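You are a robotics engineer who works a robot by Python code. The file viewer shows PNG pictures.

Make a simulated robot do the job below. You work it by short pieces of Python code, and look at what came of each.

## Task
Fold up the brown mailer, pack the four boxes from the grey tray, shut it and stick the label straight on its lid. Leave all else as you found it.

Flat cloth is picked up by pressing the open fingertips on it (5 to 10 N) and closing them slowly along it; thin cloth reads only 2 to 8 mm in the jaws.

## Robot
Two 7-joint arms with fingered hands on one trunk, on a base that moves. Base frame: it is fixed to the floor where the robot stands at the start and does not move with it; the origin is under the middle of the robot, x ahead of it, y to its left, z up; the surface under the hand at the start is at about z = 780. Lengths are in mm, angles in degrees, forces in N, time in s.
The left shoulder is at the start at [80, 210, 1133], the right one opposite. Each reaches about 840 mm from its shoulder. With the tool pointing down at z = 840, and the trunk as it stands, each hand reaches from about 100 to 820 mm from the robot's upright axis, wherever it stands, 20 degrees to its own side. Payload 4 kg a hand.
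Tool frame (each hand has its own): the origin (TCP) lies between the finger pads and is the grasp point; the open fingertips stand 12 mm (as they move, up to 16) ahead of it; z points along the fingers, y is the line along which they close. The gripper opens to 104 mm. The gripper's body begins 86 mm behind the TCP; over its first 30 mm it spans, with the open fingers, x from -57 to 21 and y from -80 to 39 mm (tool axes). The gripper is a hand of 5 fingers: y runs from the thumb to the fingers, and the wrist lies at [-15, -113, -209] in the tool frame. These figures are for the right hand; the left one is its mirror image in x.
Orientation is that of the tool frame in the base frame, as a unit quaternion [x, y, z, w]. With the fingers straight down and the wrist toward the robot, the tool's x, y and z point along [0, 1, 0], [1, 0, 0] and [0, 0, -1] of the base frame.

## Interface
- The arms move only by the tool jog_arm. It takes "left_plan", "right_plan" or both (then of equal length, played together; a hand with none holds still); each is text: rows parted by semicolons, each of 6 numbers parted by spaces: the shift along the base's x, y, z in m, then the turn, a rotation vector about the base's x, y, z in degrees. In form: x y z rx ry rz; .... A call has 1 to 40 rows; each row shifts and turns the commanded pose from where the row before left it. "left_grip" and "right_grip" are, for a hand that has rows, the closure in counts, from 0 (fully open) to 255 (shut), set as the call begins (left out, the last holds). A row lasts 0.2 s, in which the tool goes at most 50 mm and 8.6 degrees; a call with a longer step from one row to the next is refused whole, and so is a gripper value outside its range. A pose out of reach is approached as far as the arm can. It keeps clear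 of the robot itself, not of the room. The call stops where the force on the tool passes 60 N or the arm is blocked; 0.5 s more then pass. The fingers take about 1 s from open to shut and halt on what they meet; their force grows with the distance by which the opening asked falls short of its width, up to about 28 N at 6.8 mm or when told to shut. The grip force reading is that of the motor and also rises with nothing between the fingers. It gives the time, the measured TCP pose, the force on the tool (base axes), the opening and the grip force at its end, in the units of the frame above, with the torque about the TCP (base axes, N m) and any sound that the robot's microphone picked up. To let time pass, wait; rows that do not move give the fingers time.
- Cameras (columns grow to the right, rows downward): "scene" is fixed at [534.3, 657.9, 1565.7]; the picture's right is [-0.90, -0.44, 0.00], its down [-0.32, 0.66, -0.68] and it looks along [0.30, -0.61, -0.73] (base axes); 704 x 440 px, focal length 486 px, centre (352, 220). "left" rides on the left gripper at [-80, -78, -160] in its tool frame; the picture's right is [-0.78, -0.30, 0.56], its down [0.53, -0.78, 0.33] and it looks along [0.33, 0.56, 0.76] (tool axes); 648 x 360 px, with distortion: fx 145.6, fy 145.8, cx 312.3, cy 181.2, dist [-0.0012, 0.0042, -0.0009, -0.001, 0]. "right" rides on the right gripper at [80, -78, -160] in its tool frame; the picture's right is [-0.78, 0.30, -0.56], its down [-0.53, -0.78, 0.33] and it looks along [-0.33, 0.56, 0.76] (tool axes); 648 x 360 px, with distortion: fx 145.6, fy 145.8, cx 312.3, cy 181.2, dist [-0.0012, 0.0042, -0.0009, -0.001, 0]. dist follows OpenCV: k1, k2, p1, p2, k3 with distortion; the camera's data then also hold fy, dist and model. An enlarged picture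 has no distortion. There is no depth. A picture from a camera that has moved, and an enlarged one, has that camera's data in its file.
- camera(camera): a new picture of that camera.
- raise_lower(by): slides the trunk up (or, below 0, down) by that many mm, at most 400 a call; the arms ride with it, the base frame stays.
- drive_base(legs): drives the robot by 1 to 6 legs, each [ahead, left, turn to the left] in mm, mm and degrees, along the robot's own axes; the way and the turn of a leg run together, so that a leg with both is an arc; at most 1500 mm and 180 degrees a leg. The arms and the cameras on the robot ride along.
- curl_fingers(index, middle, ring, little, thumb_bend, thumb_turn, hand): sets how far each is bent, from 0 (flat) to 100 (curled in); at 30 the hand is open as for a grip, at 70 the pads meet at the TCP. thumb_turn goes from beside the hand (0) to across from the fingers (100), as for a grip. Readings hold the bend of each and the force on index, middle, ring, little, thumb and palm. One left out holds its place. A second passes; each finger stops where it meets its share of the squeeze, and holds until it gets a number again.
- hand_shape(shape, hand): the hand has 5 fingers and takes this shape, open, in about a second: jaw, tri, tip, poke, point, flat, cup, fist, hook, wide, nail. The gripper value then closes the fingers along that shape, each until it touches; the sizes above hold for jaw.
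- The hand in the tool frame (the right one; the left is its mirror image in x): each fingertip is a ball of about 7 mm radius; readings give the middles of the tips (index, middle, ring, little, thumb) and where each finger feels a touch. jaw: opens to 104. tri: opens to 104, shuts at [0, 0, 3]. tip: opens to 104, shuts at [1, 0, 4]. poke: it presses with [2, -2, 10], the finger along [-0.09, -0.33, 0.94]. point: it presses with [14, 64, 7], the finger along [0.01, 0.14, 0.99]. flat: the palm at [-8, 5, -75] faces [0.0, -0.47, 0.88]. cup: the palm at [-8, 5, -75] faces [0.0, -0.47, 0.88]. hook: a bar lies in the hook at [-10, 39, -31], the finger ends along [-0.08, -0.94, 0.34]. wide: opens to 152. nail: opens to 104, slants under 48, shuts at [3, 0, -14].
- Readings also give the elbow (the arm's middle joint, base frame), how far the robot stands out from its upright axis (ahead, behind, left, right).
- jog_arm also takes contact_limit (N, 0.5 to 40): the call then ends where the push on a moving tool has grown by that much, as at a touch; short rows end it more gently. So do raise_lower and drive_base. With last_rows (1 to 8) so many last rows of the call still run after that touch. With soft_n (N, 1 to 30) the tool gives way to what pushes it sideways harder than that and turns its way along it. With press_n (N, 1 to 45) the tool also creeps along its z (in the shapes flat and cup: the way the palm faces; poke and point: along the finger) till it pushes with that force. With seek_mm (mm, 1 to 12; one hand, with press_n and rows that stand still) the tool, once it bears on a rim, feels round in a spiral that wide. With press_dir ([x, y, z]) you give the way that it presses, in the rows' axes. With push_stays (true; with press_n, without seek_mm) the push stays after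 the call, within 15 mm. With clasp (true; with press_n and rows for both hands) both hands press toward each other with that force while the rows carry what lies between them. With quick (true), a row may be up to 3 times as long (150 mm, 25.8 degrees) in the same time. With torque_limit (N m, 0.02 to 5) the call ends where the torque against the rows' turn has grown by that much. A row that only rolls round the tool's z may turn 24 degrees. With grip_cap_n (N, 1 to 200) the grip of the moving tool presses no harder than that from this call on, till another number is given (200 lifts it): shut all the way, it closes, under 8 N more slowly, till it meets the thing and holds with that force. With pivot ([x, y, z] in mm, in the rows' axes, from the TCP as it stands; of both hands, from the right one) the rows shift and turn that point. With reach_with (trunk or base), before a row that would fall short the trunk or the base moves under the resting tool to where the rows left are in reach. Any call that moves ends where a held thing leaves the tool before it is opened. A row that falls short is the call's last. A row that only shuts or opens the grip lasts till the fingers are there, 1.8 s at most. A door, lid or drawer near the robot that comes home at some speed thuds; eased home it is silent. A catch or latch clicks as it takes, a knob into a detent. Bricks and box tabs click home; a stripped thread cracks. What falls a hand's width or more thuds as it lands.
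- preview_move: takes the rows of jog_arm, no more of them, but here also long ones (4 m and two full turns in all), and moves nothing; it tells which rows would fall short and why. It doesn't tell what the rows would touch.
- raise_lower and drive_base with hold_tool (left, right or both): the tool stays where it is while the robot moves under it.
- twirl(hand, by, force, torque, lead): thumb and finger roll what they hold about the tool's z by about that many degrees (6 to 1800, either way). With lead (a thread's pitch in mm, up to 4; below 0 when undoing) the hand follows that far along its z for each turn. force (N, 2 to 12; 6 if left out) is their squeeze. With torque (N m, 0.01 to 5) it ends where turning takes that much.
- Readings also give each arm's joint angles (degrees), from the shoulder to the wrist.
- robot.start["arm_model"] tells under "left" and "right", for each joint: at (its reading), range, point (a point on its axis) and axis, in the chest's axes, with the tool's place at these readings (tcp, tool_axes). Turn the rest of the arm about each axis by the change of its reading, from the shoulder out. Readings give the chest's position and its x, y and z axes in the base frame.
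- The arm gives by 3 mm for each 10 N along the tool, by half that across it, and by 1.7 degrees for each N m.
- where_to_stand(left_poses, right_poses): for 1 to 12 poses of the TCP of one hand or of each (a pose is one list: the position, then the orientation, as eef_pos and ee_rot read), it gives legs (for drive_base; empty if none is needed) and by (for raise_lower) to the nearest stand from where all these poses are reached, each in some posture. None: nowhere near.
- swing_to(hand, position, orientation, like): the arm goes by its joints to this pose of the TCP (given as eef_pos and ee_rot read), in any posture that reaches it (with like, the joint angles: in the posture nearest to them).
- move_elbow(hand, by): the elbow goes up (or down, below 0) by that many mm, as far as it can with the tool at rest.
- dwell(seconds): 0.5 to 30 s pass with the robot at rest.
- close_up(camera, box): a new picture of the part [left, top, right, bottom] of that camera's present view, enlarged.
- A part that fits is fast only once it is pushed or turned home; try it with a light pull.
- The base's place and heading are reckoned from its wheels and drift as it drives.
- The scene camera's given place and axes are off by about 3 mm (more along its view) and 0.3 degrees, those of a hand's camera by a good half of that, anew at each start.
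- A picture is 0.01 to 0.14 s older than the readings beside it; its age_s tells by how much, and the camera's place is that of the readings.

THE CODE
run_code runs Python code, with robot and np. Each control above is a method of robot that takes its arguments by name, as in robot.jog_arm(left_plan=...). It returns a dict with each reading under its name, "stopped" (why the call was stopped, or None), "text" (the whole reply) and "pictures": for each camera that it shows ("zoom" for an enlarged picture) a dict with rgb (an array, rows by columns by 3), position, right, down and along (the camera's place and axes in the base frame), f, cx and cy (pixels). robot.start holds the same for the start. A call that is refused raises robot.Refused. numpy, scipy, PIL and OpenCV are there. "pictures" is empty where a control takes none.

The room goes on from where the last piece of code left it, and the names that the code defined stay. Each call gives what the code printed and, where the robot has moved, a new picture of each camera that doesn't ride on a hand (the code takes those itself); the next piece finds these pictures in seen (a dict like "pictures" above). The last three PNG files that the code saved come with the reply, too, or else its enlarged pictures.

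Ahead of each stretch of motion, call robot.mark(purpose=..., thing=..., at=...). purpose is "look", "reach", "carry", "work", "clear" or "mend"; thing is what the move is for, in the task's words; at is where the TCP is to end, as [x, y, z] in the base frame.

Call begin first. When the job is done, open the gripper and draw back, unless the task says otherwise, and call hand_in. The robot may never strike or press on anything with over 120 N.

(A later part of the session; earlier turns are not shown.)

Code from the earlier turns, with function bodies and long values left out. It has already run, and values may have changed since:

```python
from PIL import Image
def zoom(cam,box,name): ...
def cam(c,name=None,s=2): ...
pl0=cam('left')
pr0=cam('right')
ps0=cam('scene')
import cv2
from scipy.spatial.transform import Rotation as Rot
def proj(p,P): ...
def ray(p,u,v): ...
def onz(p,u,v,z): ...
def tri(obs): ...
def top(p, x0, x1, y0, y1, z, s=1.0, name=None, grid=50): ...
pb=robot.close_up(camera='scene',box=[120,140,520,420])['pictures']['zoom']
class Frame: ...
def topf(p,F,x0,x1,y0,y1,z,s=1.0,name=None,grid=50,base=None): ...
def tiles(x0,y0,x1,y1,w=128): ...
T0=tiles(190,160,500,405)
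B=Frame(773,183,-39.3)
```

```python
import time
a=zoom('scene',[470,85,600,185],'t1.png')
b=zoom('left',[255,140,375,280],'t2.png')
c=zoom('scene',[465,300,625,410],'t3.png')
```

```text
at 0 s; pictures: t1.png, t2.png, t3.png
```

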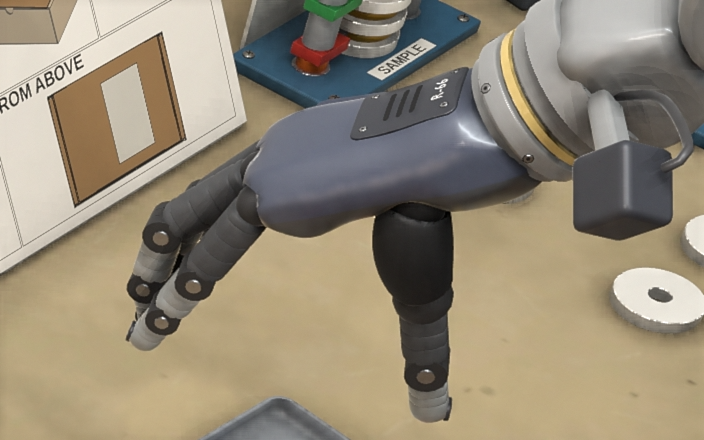

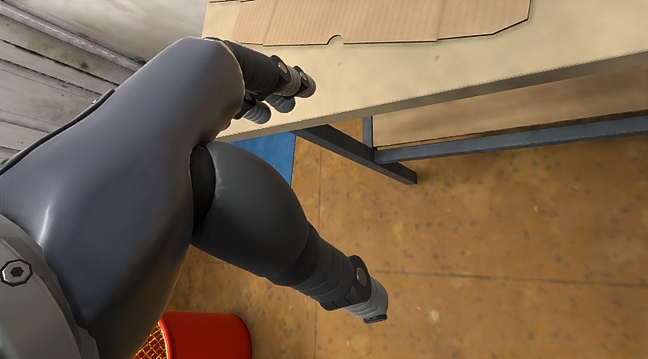

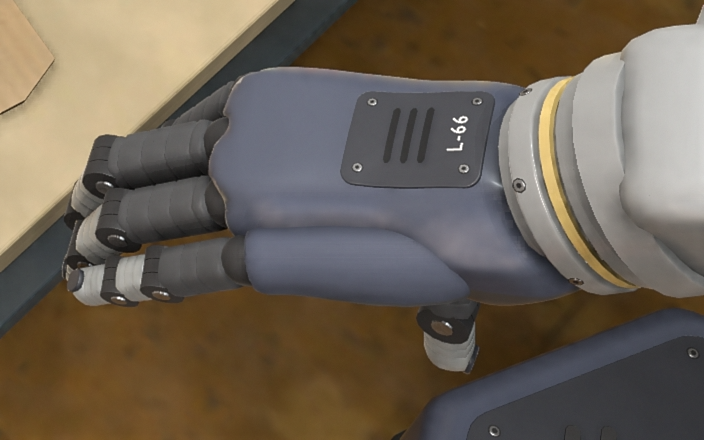

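```python
S=robot.start
def pose(r,h): return np.array(r[h+'_eef_pos'],float), Rot.from_quat(r[h+'_ee_rot'])
def onplane(p,u,v,P0,n):
    d=ray(p,u,v); t=((np.asarray(P0)-p['position'])@n)/(d@n); return p['position']+t*d
P,R=pose(S,'right')
for nm,(u,v),xo in [('iMCP',(255,200),14),('iPIP',(193,287),14),('iDIP',(162,322),13),('itip',(143,338),6),('inail',(130,338),0),('tIP',(426,376),8),('ttip',(428,405),0),('tnail',(448,418),0),('tMCP',(425,300),0),('tCMC',(413,210),0),('mPIP',(160,238),-3),('mDIP',(142,290),-3),('flange',(530,105),-15),('palm',(310,235),20),('knuck',(270,125),-30)]:
    X=onplane(a,u,v,P+R.apply([xo,0,0]),R.apply([1,0,0]))
    print(nm,np.round(R.inv().apply(X-P),1))
# table frame on floor
for nm,(u,v) in [('foot',(700,420)),('legbase',(668,402)),('beamR',(1296,335))]:
    print(nm,onz(pl0,u/2,v/2,0).round(),onz(pl0,u/2,v/2,60).round(),onz(pl0,u/2,v/2,150).round())
print('base front',[onz(pr0,u/2,v/2,300).round() for u,v in [(275,578),(380,595)]],[onz(pl0,u/2,v/2,300).round() for u,v in [(915,530),(1040,500)]])
print(tri([(pl0,915/2,530/2),(pr0,275/2,578/2)]),tri([(pl0,1040/2,500/2),(pr0,380/2,595/2)]))
print('table edge',[onz(ps0,u/2,v/2,779).round() for u,v in [(252,518),(495,880),(770,880),(1270,405),(690,285)]])
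AM=S['arm_model']
def fk(h,q,frames=False):
    m=AM[h]; Rm=np.eye(3); t=np.zeros(3); pts=[];axs=[]
    for i in range(7):
        ax=np.array(m['axis'][i]); ax/=np.linalg.norm(ax); pt=np.array(m['point'][i])
        pts.append(Rm@pt+t); axs.append(Rm@ax)
        Ri=Rot.from_rotvec(ax*np.radians(q[i]-m['at'][i])).as_matrix()
        t=t+Rm@(pt-Ri@pt); Rm=Rm@Ri
    p=Rm@np.array(m['tcp'])+t; Rt=Rm@np.array(m['tool_axes']).T
    return (p,Rt,np.array(pts),np.array(axs)) if frames else (p,Rt)
for h in('left','right'):
    p,Rt,pts,axs=fk(h,[0]*7,True); print(h,p.round(),pts.round(),axs.round(2),Rt.round(2))
```

```text
iMCP [ 14.  32. -80.]
iPIP [ 14.   46.1 -31.1]
iDIP [13.  54.7 -8.5]
itip [ 6.  61.4  8.2]
inail [-0.  67.4 15. ]
tIP [  8.  -52.2 -15.1]
ttip [ -0.  -57.4   5.2]
tnail [ -0.  -66.7   8.8]
tMCP [ -0.  -41.5 -45.2]
tCMC [ -0.  -25.5 -84.5]
mPIP [ -3.  66. -38.]
mDIP [-3.  67.9 -9.4]
flange [ -15.   -52.1 -131.6]
palm [ 20.    7.7 -75. ]
knuck [-30.   37.8 -86.1]
foot [736. 455.   0.] [716. 441.  60.] [686. 419. 150.]
legbase [868. 544.   0.] [840. 524.  60.] [800. 495. 150.]
beamR [ 365. -588.    0.] [ 366. -545.   60.] [ 367. -481.  150.]
base front [array([295.,  73., 300.]), array([304., -85., 300.])] [array([276., 119., 300.]), array([269., -48., 300.])]
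(array([247.18770397,  99.11460553,  77.94313893]), [array([0.3, 0.2]), array([ 0.1, -0.3])]) (array([ 252.6692597 , -103.53821607,  103.07830291]), [array([-4.1, -2.3]), array([-1. ,  2.9])])
table edge [array([1224.,  305.,  779.]), array([796., 493., 779.]), array([604., 399., 779.]), array([ 298., -331.,  779.]), array([ 992., -236.,  779.])]
left [  44.  195. -835.] [[  77.  209.   70.]
 [  77.  209.    0.]
 [  77.  209.  -90.]
 [  58.  210. -300.]
 [  78.  210. -396.]
 [  79.  210. -600.]
 [  79.  210. -670.]] [[-0. -0.  1.]
 [ 0. -1. -0.]
 [-0. -0.  1.]
 [ 0. -1. -0.]
 [-0. -0.  1.]
 [ 0. -1. -0.]
 [-0. -0.  1.]] [[-0.   0.8 -0.6]
 [ 1.   0.   0. ]
 [ 0.  -0.6 -0.8]]
right [  44. -195. -835.] [[  77. -211.   70.]
 [  77. -211.    0.]
 [  77. -211.  -90.]
 [  58. -210. -300.]
 [  78. -210. -396.]
 [  79. -210. -600.]
 [  79. -210. -670.]] [[ 0.  0. -1.]
 [ 0. -1. -0.]
 [ 0.  0. -1.]
 [ 0. -1. -0.]
 [ 0.  0. -1.]
 [ 0. -1. -0.]
 [ 0.  0. -1.]] [[-0.   0.8 -0.6]
 [ 1.   0.   0. ]
 [ 0.  -0.6 -0.8]]
at 0 s; pictures: none, as the robot has not moved
```

```python
W0=Frame(0,0,0,0)
im=topf(pl0,W0,-500,1400,-400,1700,0,0.5,None,100)
def dr(im,x,y,r,c,x1=1400,y1=1700,s=0.5): cv2.circle(im,(int((y1-y)*s),int((x1-x)*s)),int(r*s),c,1)
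dr(im,0,0,280,(0,255,0)); dr(im,247,583,280,(0,255,0)); dr(im,667,549,10,(255,0,255))
Image.fromarray(im).save('t1.png')
im=topf(ps0,W0,-500,1400,-400,1700,0,0.5,'t2.png',100)
z=zoom('left',[130,200,400,360],'t3.png')
```

```text
at 0 s; pictures: t1.png, t2.png, t3.png
```

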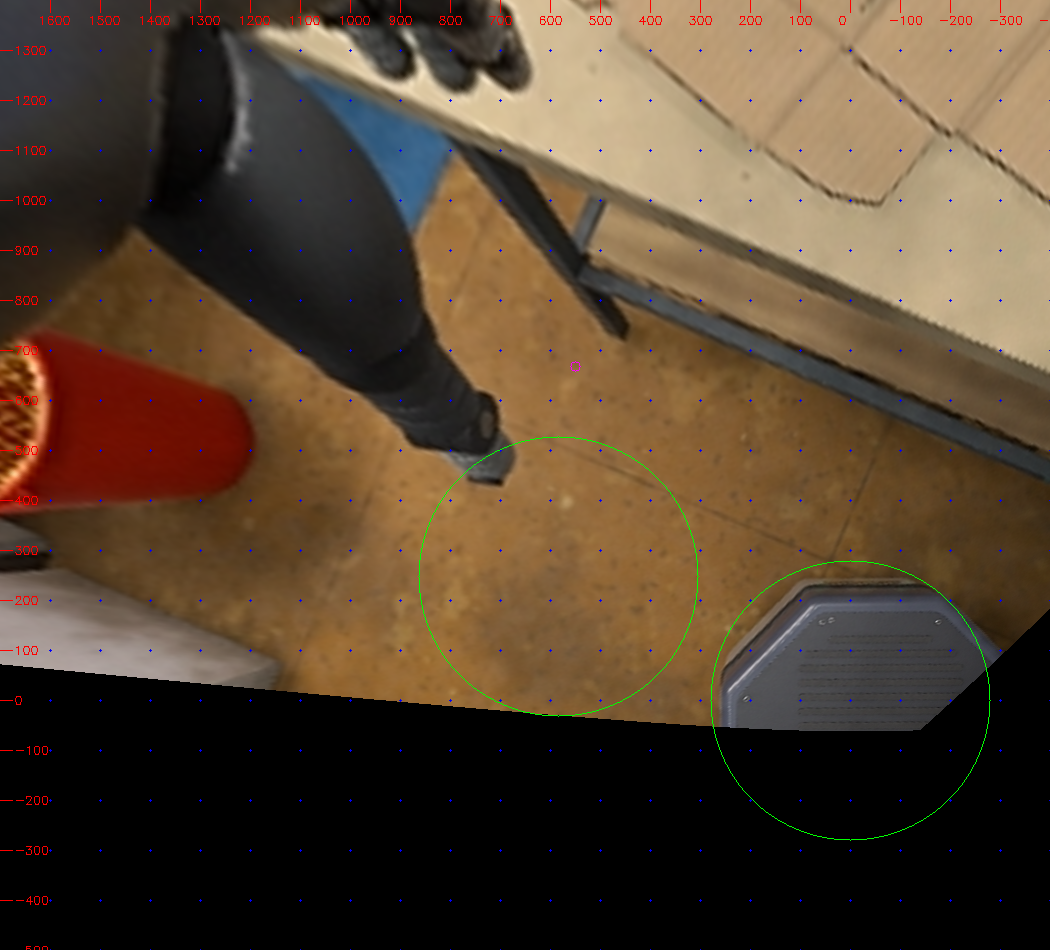

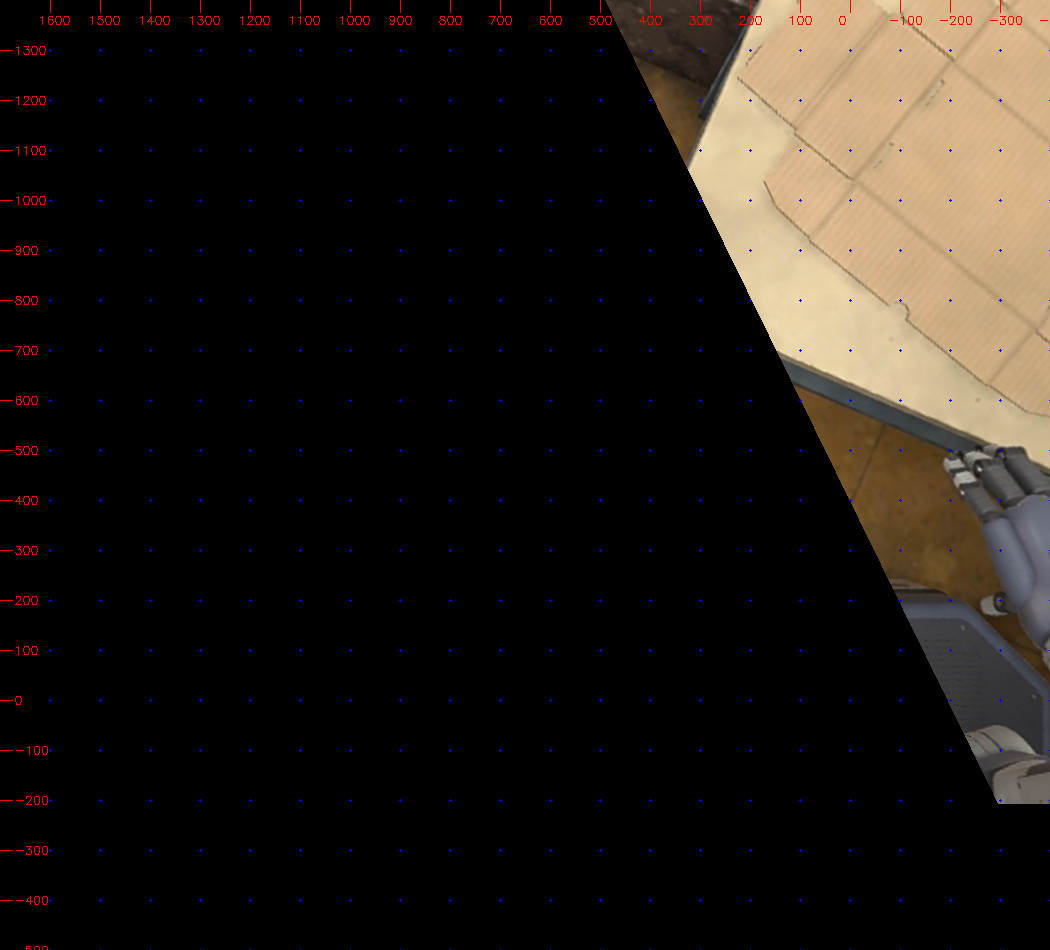

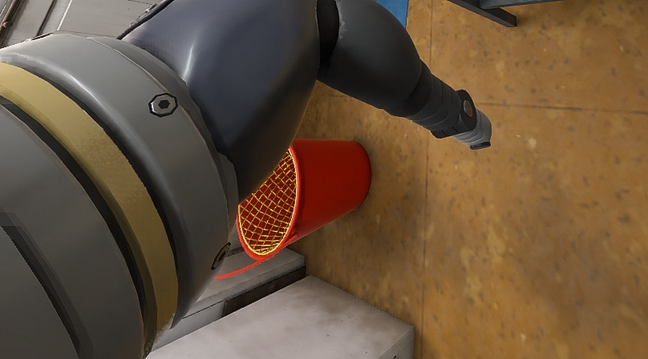

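```python
st=dict(S); LOG=[]
def upd(r,show=True):
    global st
    st={**st,**{k:v for k,v in r.items() if k!='pictures'}}
    LOG.append(dict(st))
    if show: brief()
    return r
def brief():
    print('t',st['time_s'],'stopped:',st['stopped'])
    for h in('left','right'):
        print(' ',h,st[h+'_eef_pos'],'F',st[h+'_contact_force'],'T',st[h+'_torque'],'w',st[h+'_grip_width'],'ff',st[h+'_finger forces'],'q',st[h+'_joint angles'])
    for l in st['text'].split('\n'):
        if any(k in l.lower() for k in('sound','click','thud','short','touch','heard')): print('  !!',l)
TB=Frame(667,549,-23.3)
robot.mark(purpose='reach',thing='brown mailer',at=[620,260,800])
r=upd(robot.hand_shape(shape='point',hand='left'),False); print(r['left_bend'],r['left_fingertips'])
r=upd(robot.curl_fingers(index=0,hand='left'),False); print(r['text'])
a=zoom('scene',[455,290,625,410],'t1.png')
b=zoom('left',[215,110,395,280],'t2.png')
```

```text
[25.0, 98.0, 99.0, 96.0, 99.0, 59.0] [[-15.4, 67.7, -1.4], [10.2, -6.8, -54.6], [24.6, -9.8, -60.9], [36.7, -11.6, -61.5], [-18.5, 34.0, -28.7]]
time_s: 3.2
left_eef_pos: [453.6, 269.3, 927.8]
left_ee_rot: [0.707, 0.707, 0.0, -0.001]
left_contact_force: [0.3, 1.1, -0.5]
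left_mean force: [-0.17, 0.14, 0.18]
left_torque: [-0.04, -0.01, -0.01]
left_grip_width: 50.2
left_grip_force: 0.0
left_shape: fingers
left_bend: [0.0, 100.0, 100.0, 100.0, 100.0, 87.0]
left_finger forces: [0.0, 0.0, 0.0, 0.0, 0.1, 0.1]
left_fingertips: [[-12.8, 96.3, -24.7], [9.6, -8.1, -57.8], [25.0, -10.1, -62.1], [36.6, -10.0, -67.1], [-17.7, 31.4, -27.3]]
left_joint angles: [13.9, 31.4, 2.3, 119.8, 9.4, -115.0, -9.5]
left_elbow: [213.5, 244.1, 868.0]
right_eef_pos: [553.6, -100.7, 970.5]
right_ee_rot: [0.707, 0.707, -0.001, -0.001]
right_contact_force: [0.6, 0.8, -0.6]
right_mean force: [-0.01, -0.03, 0.13]
right_torque: [0.01, 0.01, -0.01]
right_grip_width: 103.6
right_grip_force: 0.0
right_shape: jaw
right_bend: [30.0, 30.0, 30.0, 30.0, 30.0, 97.0]
right_finger forces: [0.1, 0.0, 0.1, 0.1, 0.0, 0.0]
right_fingertips: [[5.5, 58.2, 3.3], [-10.6, 59.1, 3.5], [-28.2, 59.2, 0.4], [-43.1, 57.4, -18.5], [-0.2, -59.4, 2.7]]
right_joint angles: [-13.8, 49.4, -1.1, 95.8, -8.5, -109.0, 9.3]
right_elbow: [288.7, -159.2, 919.2]
trunk travel left (down, up): [-508.0, 332.0]
robot x, y, heading: [-3.5, 2.3, -0.3]
stands out: [630.0, 270.0, 331.0, 288.0]
chest position: [2.8, -0.1, 1133.5]
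chest axes: [[1.0, 0.0, -0.0026], [0.0, 1.0, -0.0005], [0.0026, 0.0005, 1.0]]
at 3 s; pictures: scene, t1.png, t2.png
```

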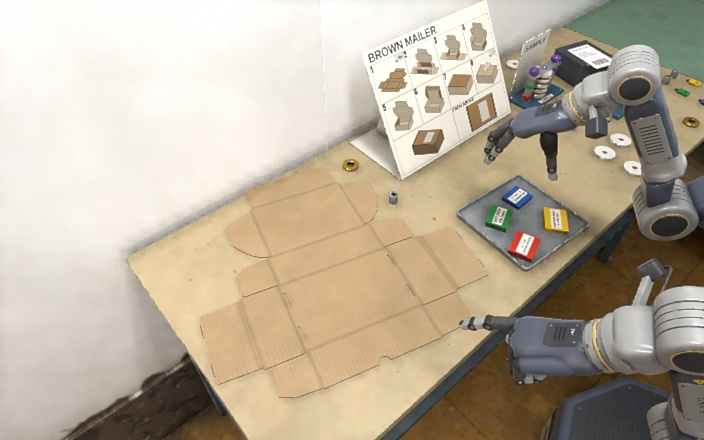

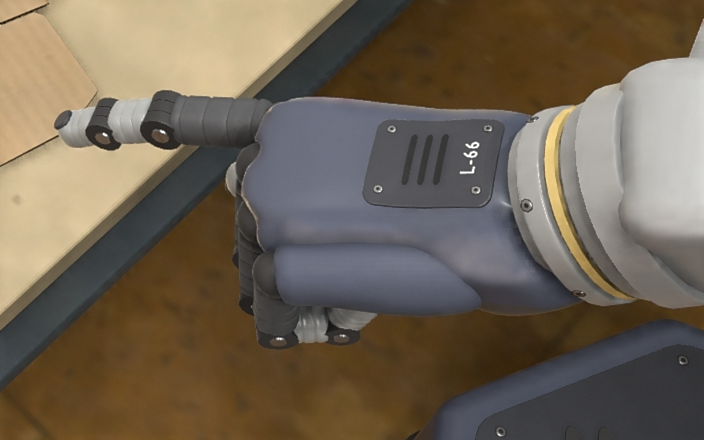

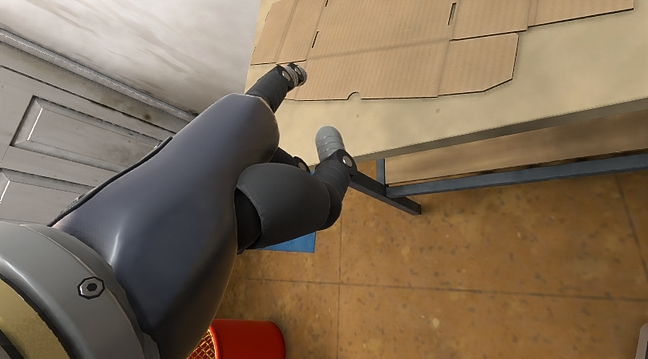

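```python
P,R=pose(st,'left')
for nm,(u,v),xo in [('itip',(68,128),-12.8),('iDIP',(103,126),-12.8),('iPIP',(160,120),-12.8),('iMCP',(268,121),-12.8),('lMCP',(268,270),44),('lPIP',(278,332),42),('lDIP',(342,328),40)]:
    X=onplane(a,u,v,P+R.apply([xo,0,0]),R.apply([1,0,0]))
    print(nm,np.round(R.inv().apply(X-P),1))
print('tip proj',proj(a,P+R.apply(st['left_fingertips'][0])), proj(b,P+R.apply(st['left_fingertips'][0])), proj(b,P+R.apply(st['left_fingertips'][4])))
N0=Rot.from_matrix(np.array([[0,1,0],[1,0,0],[0,0,-1.]]).T)
def caps(a,b,r,r2=None):
    a=np.array(a,float);b=np.array(b,float); r2=r if r2 is None else r2
    n=max(2,int(np.linalg.norm(b-a)/(0.6*min(r,r2)))+1)
    return [list(a+(b-a)*t)+[r+(r2-r)*t] for t in np.linspace(0,1,n)]
# right-hand model
MCP=np.array([[13,31,-80],[-8,34,-82],[-27,30,-82],[-45,20,-84.]])
LEN=np.array([[50,24,13.5],[54,28,14],[52,26,14],[42,20,13.]])
def finger_chain(i,tip):
    m=MCP[i];L=LEN[i];tip=np.array(tip,float)
    d=np.hypot(*(tip-m)[1:]); best=None
    for k in np.radians(np.arange(0,110,1.)):
        e=L[0]+L[1]*np.exp(1j*k)+L[2]*np.exp(1j*k*1.7)
        if best is None or abs(abs(e)-d)<best[0]: best=(abs(abs(e)-d),k,e)
    _,k,e=best
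    rot=((tip[1]-m[1])+1j*(tip[2]-m[2]))/e
    p1=L[0]*rot;p2=(L[0]+L[1]*np.exp(1j*k))*rot
    f=lambda c,t:np.array([m[0]+(tip[0]-m[0])*t,m[1]+c.real,m[2]+c.imag])
    return m,f(p1,.55),f(p2,.85),tip
def hand_spheres(h,tips=None,wrist=True):
    tips=np.array(st[h+'_fingertips'] if tips is None else tips,float).copy()
    if h=='left': tips[:,0]*=-1
    sp=[];lab=[]
    def add(l,s): sp.extend(s);lab.extend([l]*len(s))
    for i in range(4):
        m,p1,p2,t=finger_chain(i,tips[i]); nm='imrl'[i]
        add(nm+'1',caps(m,p1,10,9));add(nm+'2',caps(p1,p2,8.5,8));add(nm+'3',caps(p2,t,7.5,7))
        add('palm',caps(m+[0,-6,-3],[-15+(m[0]+15)*0.7,-35,-112],13,18))
    c=np.array([3,-25,-88.]);t=tips[4]
    v=t-c;d=np.linalg.norm(v);n=np.array([0,-v[2],v[1]]);n/=np.linalg.norm(n)
    bul=np.sqrt(max(0,98**2-d*d))*0.4
    m1=c+v*0.47+n*bul; m2=c+v*0.8+n*bul*0.7
    add('t1',caps(c+v*0.12,m1,17,12));add('t2',caps(m1,m2,10,9));add('t3',caps(m2,t,8.5,7.5))
    if wrist:
        add('wrist',caps([-15,-62,-141],[-15,-90,-178],38,44));add('wrist',[[-15,-113,-209,55]])
        add('cam',[[85,-86,-171,24]]+caps([80,-86,-171],[20,-90,-178],12))
    sp=np.array(sp)
    if h=='left': sp[:,0]*=-1
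    return sp,np.array(lab)
def draw_hand(p,h,im=None,Pz=None,col=(0,255,0),tips=None):
    im=p['rgb'].copy() if im is None else im
    P,R=pose(st,h) if Pz is None else Pz
    sp,_=hand_spheres(h,tips); C=P+R.apply(sp[:,:3]); uv=proj(p,C); z=(C-p['position'])@p['along']
    m=np.zeros(im.shape[:2],np.uint8)
    for (u,v),zz,r in zip(uv,z,sp[:,3]):
        if zz>40: cv2.circle(m,(int(u),int(v)),int(r*p['f']/zz),255,-1)
    cs,_=cv2.findContours(m,cv2.RETR_LIST,cv2.CHAIN_APPROX_NONE); cv2.drawContours(im,cs,-1,col,1)
    return im
a2=zoom('scene',[450,250,704,420],'t1.png'); Image.fromarray(draw_hand(a2,'left')).save('t1.png')
a3=zoom('scene',[470,35,704,190],'t2.png'); Image.fromarray(draw_hand(a3,'right')).save('t2.png')
```

```text
itip [-12.8  98.3 -16.8]
iDIP [-12.8  86.  -27.4]
iPIP [-12.8  67.2 -45.6]
iMCP [-12.8  32.4 -70.3]
lMCP [ 44.   18.7 -68.4]
lPIP [ 42.    5.8 -28.7]
lDIP [ 40.  -11.9 -44.8]
tip proj [ 76.15459988 119.4467772 ] [299.88714679  75.95378774] [327.57979828 138.52421172]
at 3 s; pictures: t1.png, t2.png
```

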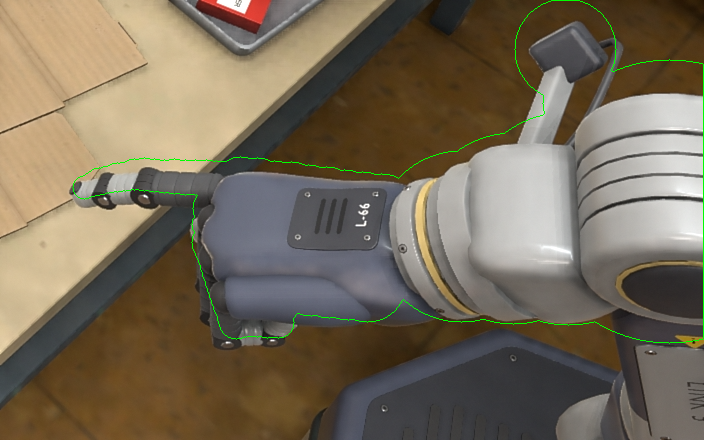

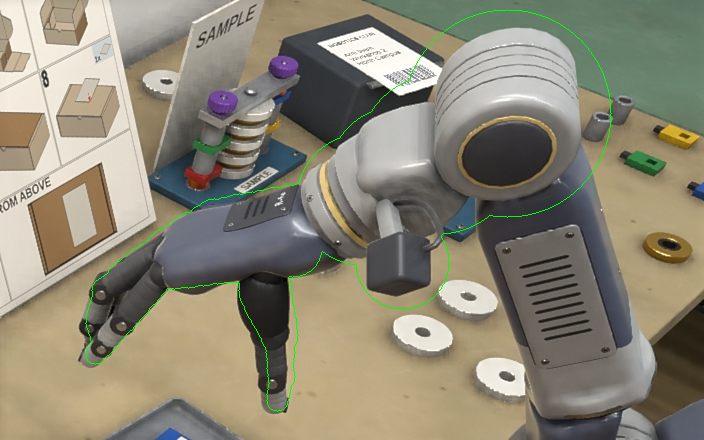

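```python
LEN=np.array([[44,26,16.8],[52,28,16],[50,26,15],[40,20,15.]])
TIPL=np.array([-12.8,96.3,-24.7]); TIPR=TIPL*[-1,1,1]
def ori(h,yaw,pitch=39.7,roll=0):
    # yaw of the hand's long axis, pitch of the straight index below level (39.7 = tool z down), roll>0 = thumb side up
    s=-1 if h=='left' else 1
    return Rot.from_euler('z',yaw,degrees=True)*Rot.from_euler('y',pitch,degrees=True)*Rot.from_euler('x',s*roll,degrees=True)*Rot.from_euler('y',-39.7,degrees=True)*N0
def ik(h,p,Rm,q0,it=100,qref=None):
    q=np.array(q0,float); rg=np.array(AM[h]['range'])
    for i in range(it):
        pp,Rt,pts,axs=fk(h,q,True)
        e=np.r_[(p-pp)/300,Rot.from_matrix(Rm@Rt.T).as_rotvec()]
        J=np.vstack([np.cross(axs,pp-pts).T/300,axs.T])
        Jp=J.T@np.linalg.inv(J@J.T+1e-3*np.eye(6))
        dq=Jp@e
        mid=rg.mean(1);hw=(rg[:,1]-rg[:,0])/2; x=(q-mid)/hw
        g=-0.3*np.sign(x)*np.abs(x)**5
        dq+=(np.eye(7)-np.linalg.pinv(J)@J)@g*(i<it-15)
        dq=np.degrees(dq); m=np.abs(dq).max()
        if m>12: dq*=12/m
        q=np.clip(q+dq,rg[:,0],rg[:,1])
    pp,Rt,pts,axs=fk(h,q,True)
    return q,np.linalg.norm(p-pp),np.degrees(Rot.from_matrix(Rm@Rt.T).magnitude()),pts
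tests=[('fw0',(-132,60,-12),(-55,0,70)),('fw1',(-57,60,53),(-55,20,70)),('lid0',(230,147,-12),(-70,0,45)),('lid1',(20,147,150),(-80,15,30)),
('be0',(90,165,45),(-92,40,0)),('be1',(30,100,45),(-80,40,0)),('fe0',(-90,165,45),(-60,40,0)),('fe1',(-30,100,45),(-70,40,0)),
('s0',(0,245,-12),(-80,0,0)),('s1',(0,128,125),(-85,15,0)),('s2',(0,60,85),(-90,50,0)),('s3',(0,100,30),(-90,85,0))]
for dist,zc in[(445,1133),(445,1233),(500,1183)]:
    print(dist,zc); q=st['left_joint angles']
    for nm,t,o in tests:
        R=ori('left',*o); p=np.array(t)+[dist,0,780-zc]-R.apply(TIPL)
        q,e,ea,pts=ik('left',p,R.as_matrix(),q)
        print('  ',nm,q.round(),round(e),round(ea),'elbow',(pts[3]+[0,0,zc-780]).round(),'wr',(pts[5]+[0,0,zc-780]).round())
    q=st['right_joint angles']
    for nm,t,o in [('hold0',(dist+197-37,-169-93,12),(74,39.7,0)),('hold',(dist-10,-100,12),(90,39.7,0))]:
        R=ori('right',*o); p=np.array(t)+[0,0,780-zc]
        q,e,ea,pts=ik('right',p,R.as_matrix(),q)
        print('  ',nm,q.round(),round(e),round(ea),'elbow',(pts[3]+[0,0,zc-780]).round())
```

```text
445 1133
   fw0 [-13. -31.  22.  87. 104. -80. -51.] 0 0 elbow [-92. 241. 107.] wr [167. 298. -35.]
   fw1 [-39. -29.  44. 114.  83. -71.  -4.] 0 0 elbow [-52. 298.  97.] wr [247. 291. 126.]
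   lid0 [ 41.  73.  42.   2.  26. -78. -87.] 293 44 elbow [299. 385. 252.] wr [507. 592. 186.]
   lid1 [ 68.  53. -71.  77. 113. -91. -50.] 0 0 elbow [149. 434. 167.] wr [445. 419. 216.]
   be0 [ 41.  67. -71.  47.  98. -88. -91.] 0 0 elbow [271. 405. 233.] wr [570. 373. 231.]
   be1 [ 58.  59. -80.  84.  89. -76. -61.] 0 0 elbow [195. 436. 194.] wr [466. 310. 231.]
   fe0 [  97.   82. -116.  118.   98.  -44.  -50.] 0 0 elbow [ 26. 504. 318.] wr [275. 360. 231.]
   fe1 [ 77.  56. -93. 105.  82. -69. -46.] 0 0 elbow [114. 458. 187.] wr [370. 306. 231.]
   s0 [  49.   47.  -42.   15.   99. -105. -128.] 0 0 elbow [205. 375. 137.] wr [424. 525.  -4.]
   s1 [ 66.  50. -70.  78. 108. -87. -81.] 0 0 elbow [154. 423. 156.] wr [449. 397. 205.]
   s2 [ 48.  74. -84.  89.  94. -79. -52.] 0 0 elbow [254. 437. 267.] wr [473. 233. 304.]
   s3 [ 30.  89. -98.  87.  85. -89. -33.] 0 0 elbow [327. 376. 351.] wr [473. 116. 309.]
   hold0 [ 32.  62. -46.  39.  76. -84. -81.] 0 0 elbow [ 289. -360.  200.]
   hold [ 49.  55. -83.  90.  85. -74. -55.] 0 0 elbow [ 224. -407.  180.]
445 1233
   fw0 [-16. -19.  27.  58. 102. -84. -68.] 0 0 elbow [-37. 233. 176.] wr [167. 298. -35.]
   fw1 [-32. -25.  35.  95.  84. -69. -23.] 0 0 elbow [-47. 274. 187.] wr [247. 291. 126.]
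   lid0 [ 49.  71.  41.   2.  22. -71. -94.] 402 56 elbow [272. 410. 342.] wr [449. 641. 267.]
   lid1 [ 65.  44. -71.  65. 105. -90. -64.] 0 0 elbow [146. 402. 233.] wr [445. 419. 216.]
   be0 [  34.   58.  -63.   32.   88.  -83. -103.] 0 0 elbow [275. 364. 288.] wr [570. 373. 231.]
   be1 [ 56.  44. -77.  73.  78. -74. -73.] 0 0 elbow [176. 390. 235.] wr [466. 310. 231.]
   fe0 [  94.   71. -129.  105.   93.  -34.  -58.] 0 0 elbow [ 43. 495. 366.] wr [275. 360. 231.]
   fe1 [  81.   44. -101.   94.   74.  -64.  -59.] 0 0 elbow [ 92. 420. 239.] wr [370. 306. 231.]
   s0 [  24.   59.  -41.    2.  103. -109. -167.] 213 47 elbow [301. 324. 288.] wr [555. 415. 156.]
   s1 [ 63.  41. -70.  65. 100. -86. -95.] 0 0 elbow [149. 389. 223.] wr [449. 397. 205.]
   s2 [ 48.  58. -86.  83.  81. -75. -60.] 0 0 elbow [232. 413. 296.] wr [473. 233. 304.]
   s3 [  29.   73. -100.   81.   69.  -84.  -35.] 0 0 elbow [318. 367. 368.] wr [473. 116. 309.]
   hold0 [ 20.  57. -14.  19.  50. -79. -98.] 0 0 elbow [ 302. -300.  275.]
   hold [ 45.  34. -71.  79.  66. -77. -71.] 0 0 elbow [ 177. -338.  200.]
500 1183
   fw0 [-17. -17.  28.  69. 100. -82. -55.] 0 0 elbow [-26. 232. 122.] wr [222. 298. -35.]
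   fw1 [-47. -16.  53.  97.  78. -75. -10.] 0 0 elbow [  2. 267. 118.] wr [302. 291. 126.]
   lid0 [ 47.  76.  44.   2.  23. -70. -89.] 418 58 elbow [284. 411. 320.] wr [470. 643. 271.]
   lid1 [ 54.  52. -63.  57. 108. -91. -60.] 0 0 elbow [200. 406. 212.] wr [500. 419. 216.]
   be0 [  19.   71.  -43.    6.   77.  -88. -112.] 0 0 elbow [337. 312. 292.] wr [625. 373. 231.]
   be1 [ 45.  54. -71.  64.  85. -76. -72.] 0 0 elbow [232. 393. 223.] wr [521. 310. 231.]
   fe0 [  91.   62. -108.  103.   86.  -55.  -51.] 0 0 elbow [ 55. 477. 268.] wr [330. 360. 231.]
   fe1 [ 66.  46. -83.  89.  75. -72. -55.] 0 0 elbow [147. 414. 194.] wr [425. 306. 231.]
   s0 [  23.   66.  -37.    2.  101. -108. -159.] 205 46 elbow [319. 325. 268.] wr [588. 419. 170.]
   s1 [ 51.  50. -62.  57. 104. -87. -91.] 0 0 elbow [204. 394. 202.] wr [504. 397. 205.]
   s2 [ 39.  68. -80.  72.  89. -79. -62.] 0 0 elbow [278. 400. 287.] wr [528. 233. 304.]
   s3 [ 24.  80. -96.  70.  77. -87. -42.] 0 0 elbow [340. 347. 353.] wr [528. 116. 309.]
   hold0 [  17.   80.    2.    2.   37.  -71. -105.] 115 16 elbow [ 358. -293.  333.]
   hold [ 36.  47. -67.  71.  76. -78. -68.] 0 0 elbow [ 239. -351.  192.]
at 3 s; pictures: none, as the robot has not moved
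```

```python
def leg_to(x,y,hd):
    x0,y0,h0=st['robot x, y, heading']; th=np.radians(hd-h0)
    a=np.radians(-h0)-th/2; d=np.array([x-x0,y-y0])
    v=np.array([[np.cos(a),-np.sin(a)],[np.sin(a),np.cos(a)]])@d
    if abs(th)>1e-6: v*= (th/2)/np.sin(th/2)
    return [float(round(v[0],1)),float(round(v[1],1)),float(round(hd-h0,2))]
g=TB.w([-360,-85,0]); lg=leg_to(g[0],g[1],-23.3); print(g,lg)
robot.mark(purpose='reach',thing='brown mailer',at=[float(g[0]+470),float(g[1]-310),970])
r=upd(robot.drive_base(legs=[lg])); print(r['text'])
pl=cam('left');pr=cam('right')
```

```text
[302.737935   613.32843851 780.        ] [176.0, 665.2, -23.0]
t 7.1 stopped: None
  left [830.3, 687.4, 929.6] F [-0.2, -0.4, 0.0] T [0.01, 0.0, 0.01] w 50.2 ff [0.0, 0.0, 0.0, 0.0, 0.1, 0.0] q [13.9, 31.4, 2.2, 119.8, 9.4, -115.0, -9.4]
  right [774.4, 307.3, 971.6] F [-0.4, 0.6, -0.3] T [0.06, 0.02, 0.01] w 103.6 ff [0.1, 0.1, 0.1, 0.0, 0.0, 0.1] q [-13.7, 49.3, -1.1, 95.9, -8.5, -109.0, 9.3]
time_s: 7.1
left_eef_pos: [830.3, 687.4, 929.6]
left_ee_rot: [0.837, 0.547, 0.0, 0.0]
left_contact_force: [-0.2, -0.4, 0.0]
left_torque: [0.01, 0.0, 0.01]
left_grip_width: 50.2
left_grip_force: 0.0
left_shape: fingers
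left_bend: [0.0, 100.0, 100.0, 100.0, 100.0, 87.0]
left_finger forces: [0.0, 0.0, 0.0, 0.0, 0.1, 0.0]
left_fingertips: [[-12.8, 96.3, -24.7], [9.6, -8.1, -57.8], [25.0, -10.1, -62.1], [36.6, -10.0, -67.1], [-17.7, 31.4, -27.3]]
left_joint angles: [13.9, 31.4, 2.2, 119.8, 9.4, -115.0, -9.4]
left_elbow: [604.0, 758.3, 868.5]
right_eef_pos: [774.4, 307.3, 971.6]
right_ee_rot: [0.837, 0.547, 0.0, 0.0]
right_contact_force: [-0.4, 0.6, -0.3]
right_torque: [0.06, 0.02, 0.01]
right_grip_width: 103.6
right_grip_force: 0.1
right_shape: jaw
right_bend: [30.0, 30.0, 30.0, 30.0, 30.0, 97.0]
right_finger forces: [0.1, 0.1, 0.1, 0.0, 0.0, 0.1]
right_fingertips: [[5.5, 58.2, 3.3], [-10.6, 59.1, 3.5], [-28.2, 59.2, 0.4], [-43.1, 57.4, -18.5], [-0.2, -59.4, 2.7]]
right_joint angles: [-13.7, 49.3, -1.1, 95.9, -8.5, -109.0, 9.3]
right_elbow: [507.5, 361.9, 920.1]
trunk travel left (down, up): [-508.0, 332.0]
robot x, y, heading: [306.7, 623.3, -23.7]
stands out: [629.0, 270.0, 329.0, 289.0]
chest position: [311.9, 623.0, 1134.5]
chest axes: [[0.9159, -0.4013, -0.0022], [0.4013, 0.9159, 0.0006], [0.0018, -0.0014, 1.0]]
at 7 s; pictures: scene, left.png, right.png
```

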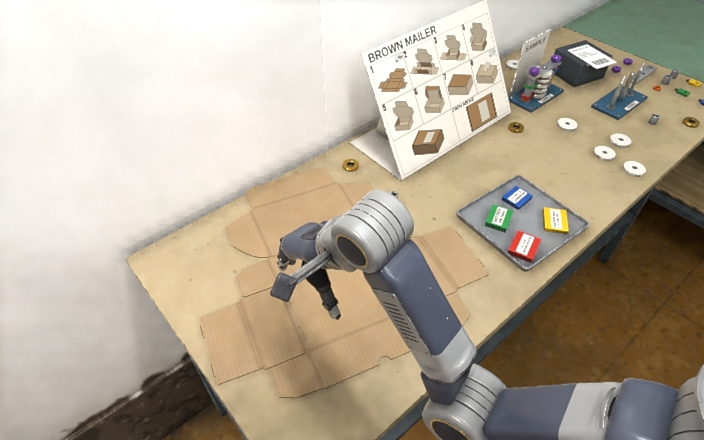

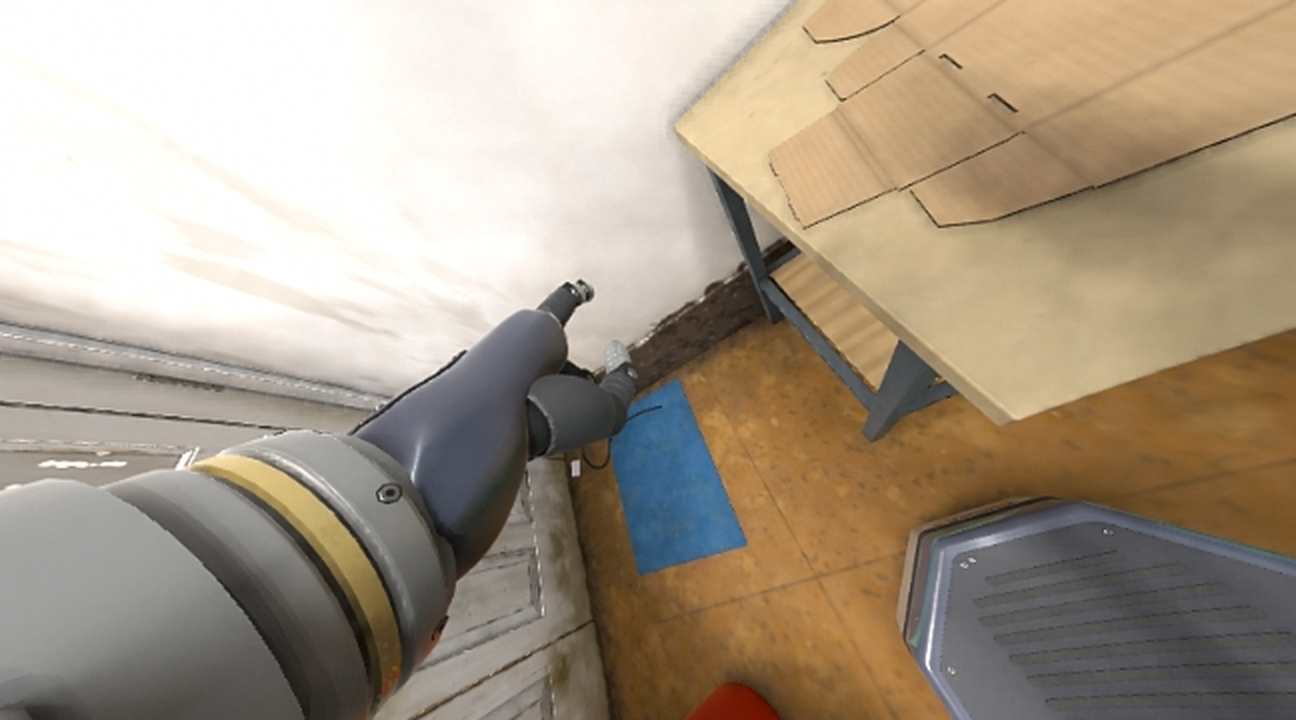

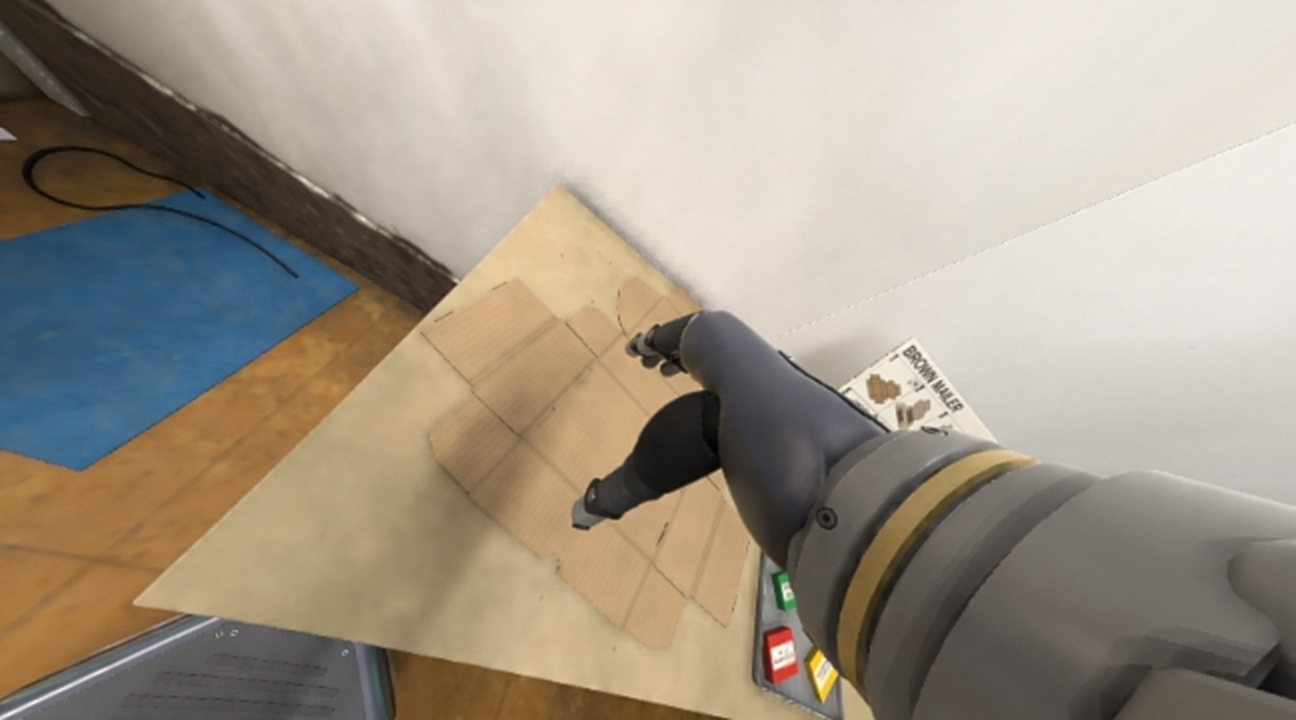

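```python
S_init=tiles(440,0,690,270)
def htiles(c,x0=0,y0=0,x1=648,y1=360,w=180):
    h=w*360/648; out=[]
    for y in np.arange(y0,y1-h*0.2,h*0.8):
        for x in np.arange(x0,x1-w*0.2,w*0.8):
            xx=min(x,648-w); yy=min(y,360-h)
            out.append(robot.close_up(camera=c,box=[float(xx),float(yy),float(xx+w),float(yy+h)])['pictures']['zoom'])
    return out
HL=htiles('left',320,0,648,230); HR=htiles('right',50,80,450,360)
topf([pl]+HL,B,-330,400,-320,340,0,1.5,'t1.png');
topf([pr]+HR,B,-330,400,-320,340,0,1.5,'t2.png');
```

```text
at 7 s; pictures: t1.png, t2.png
```

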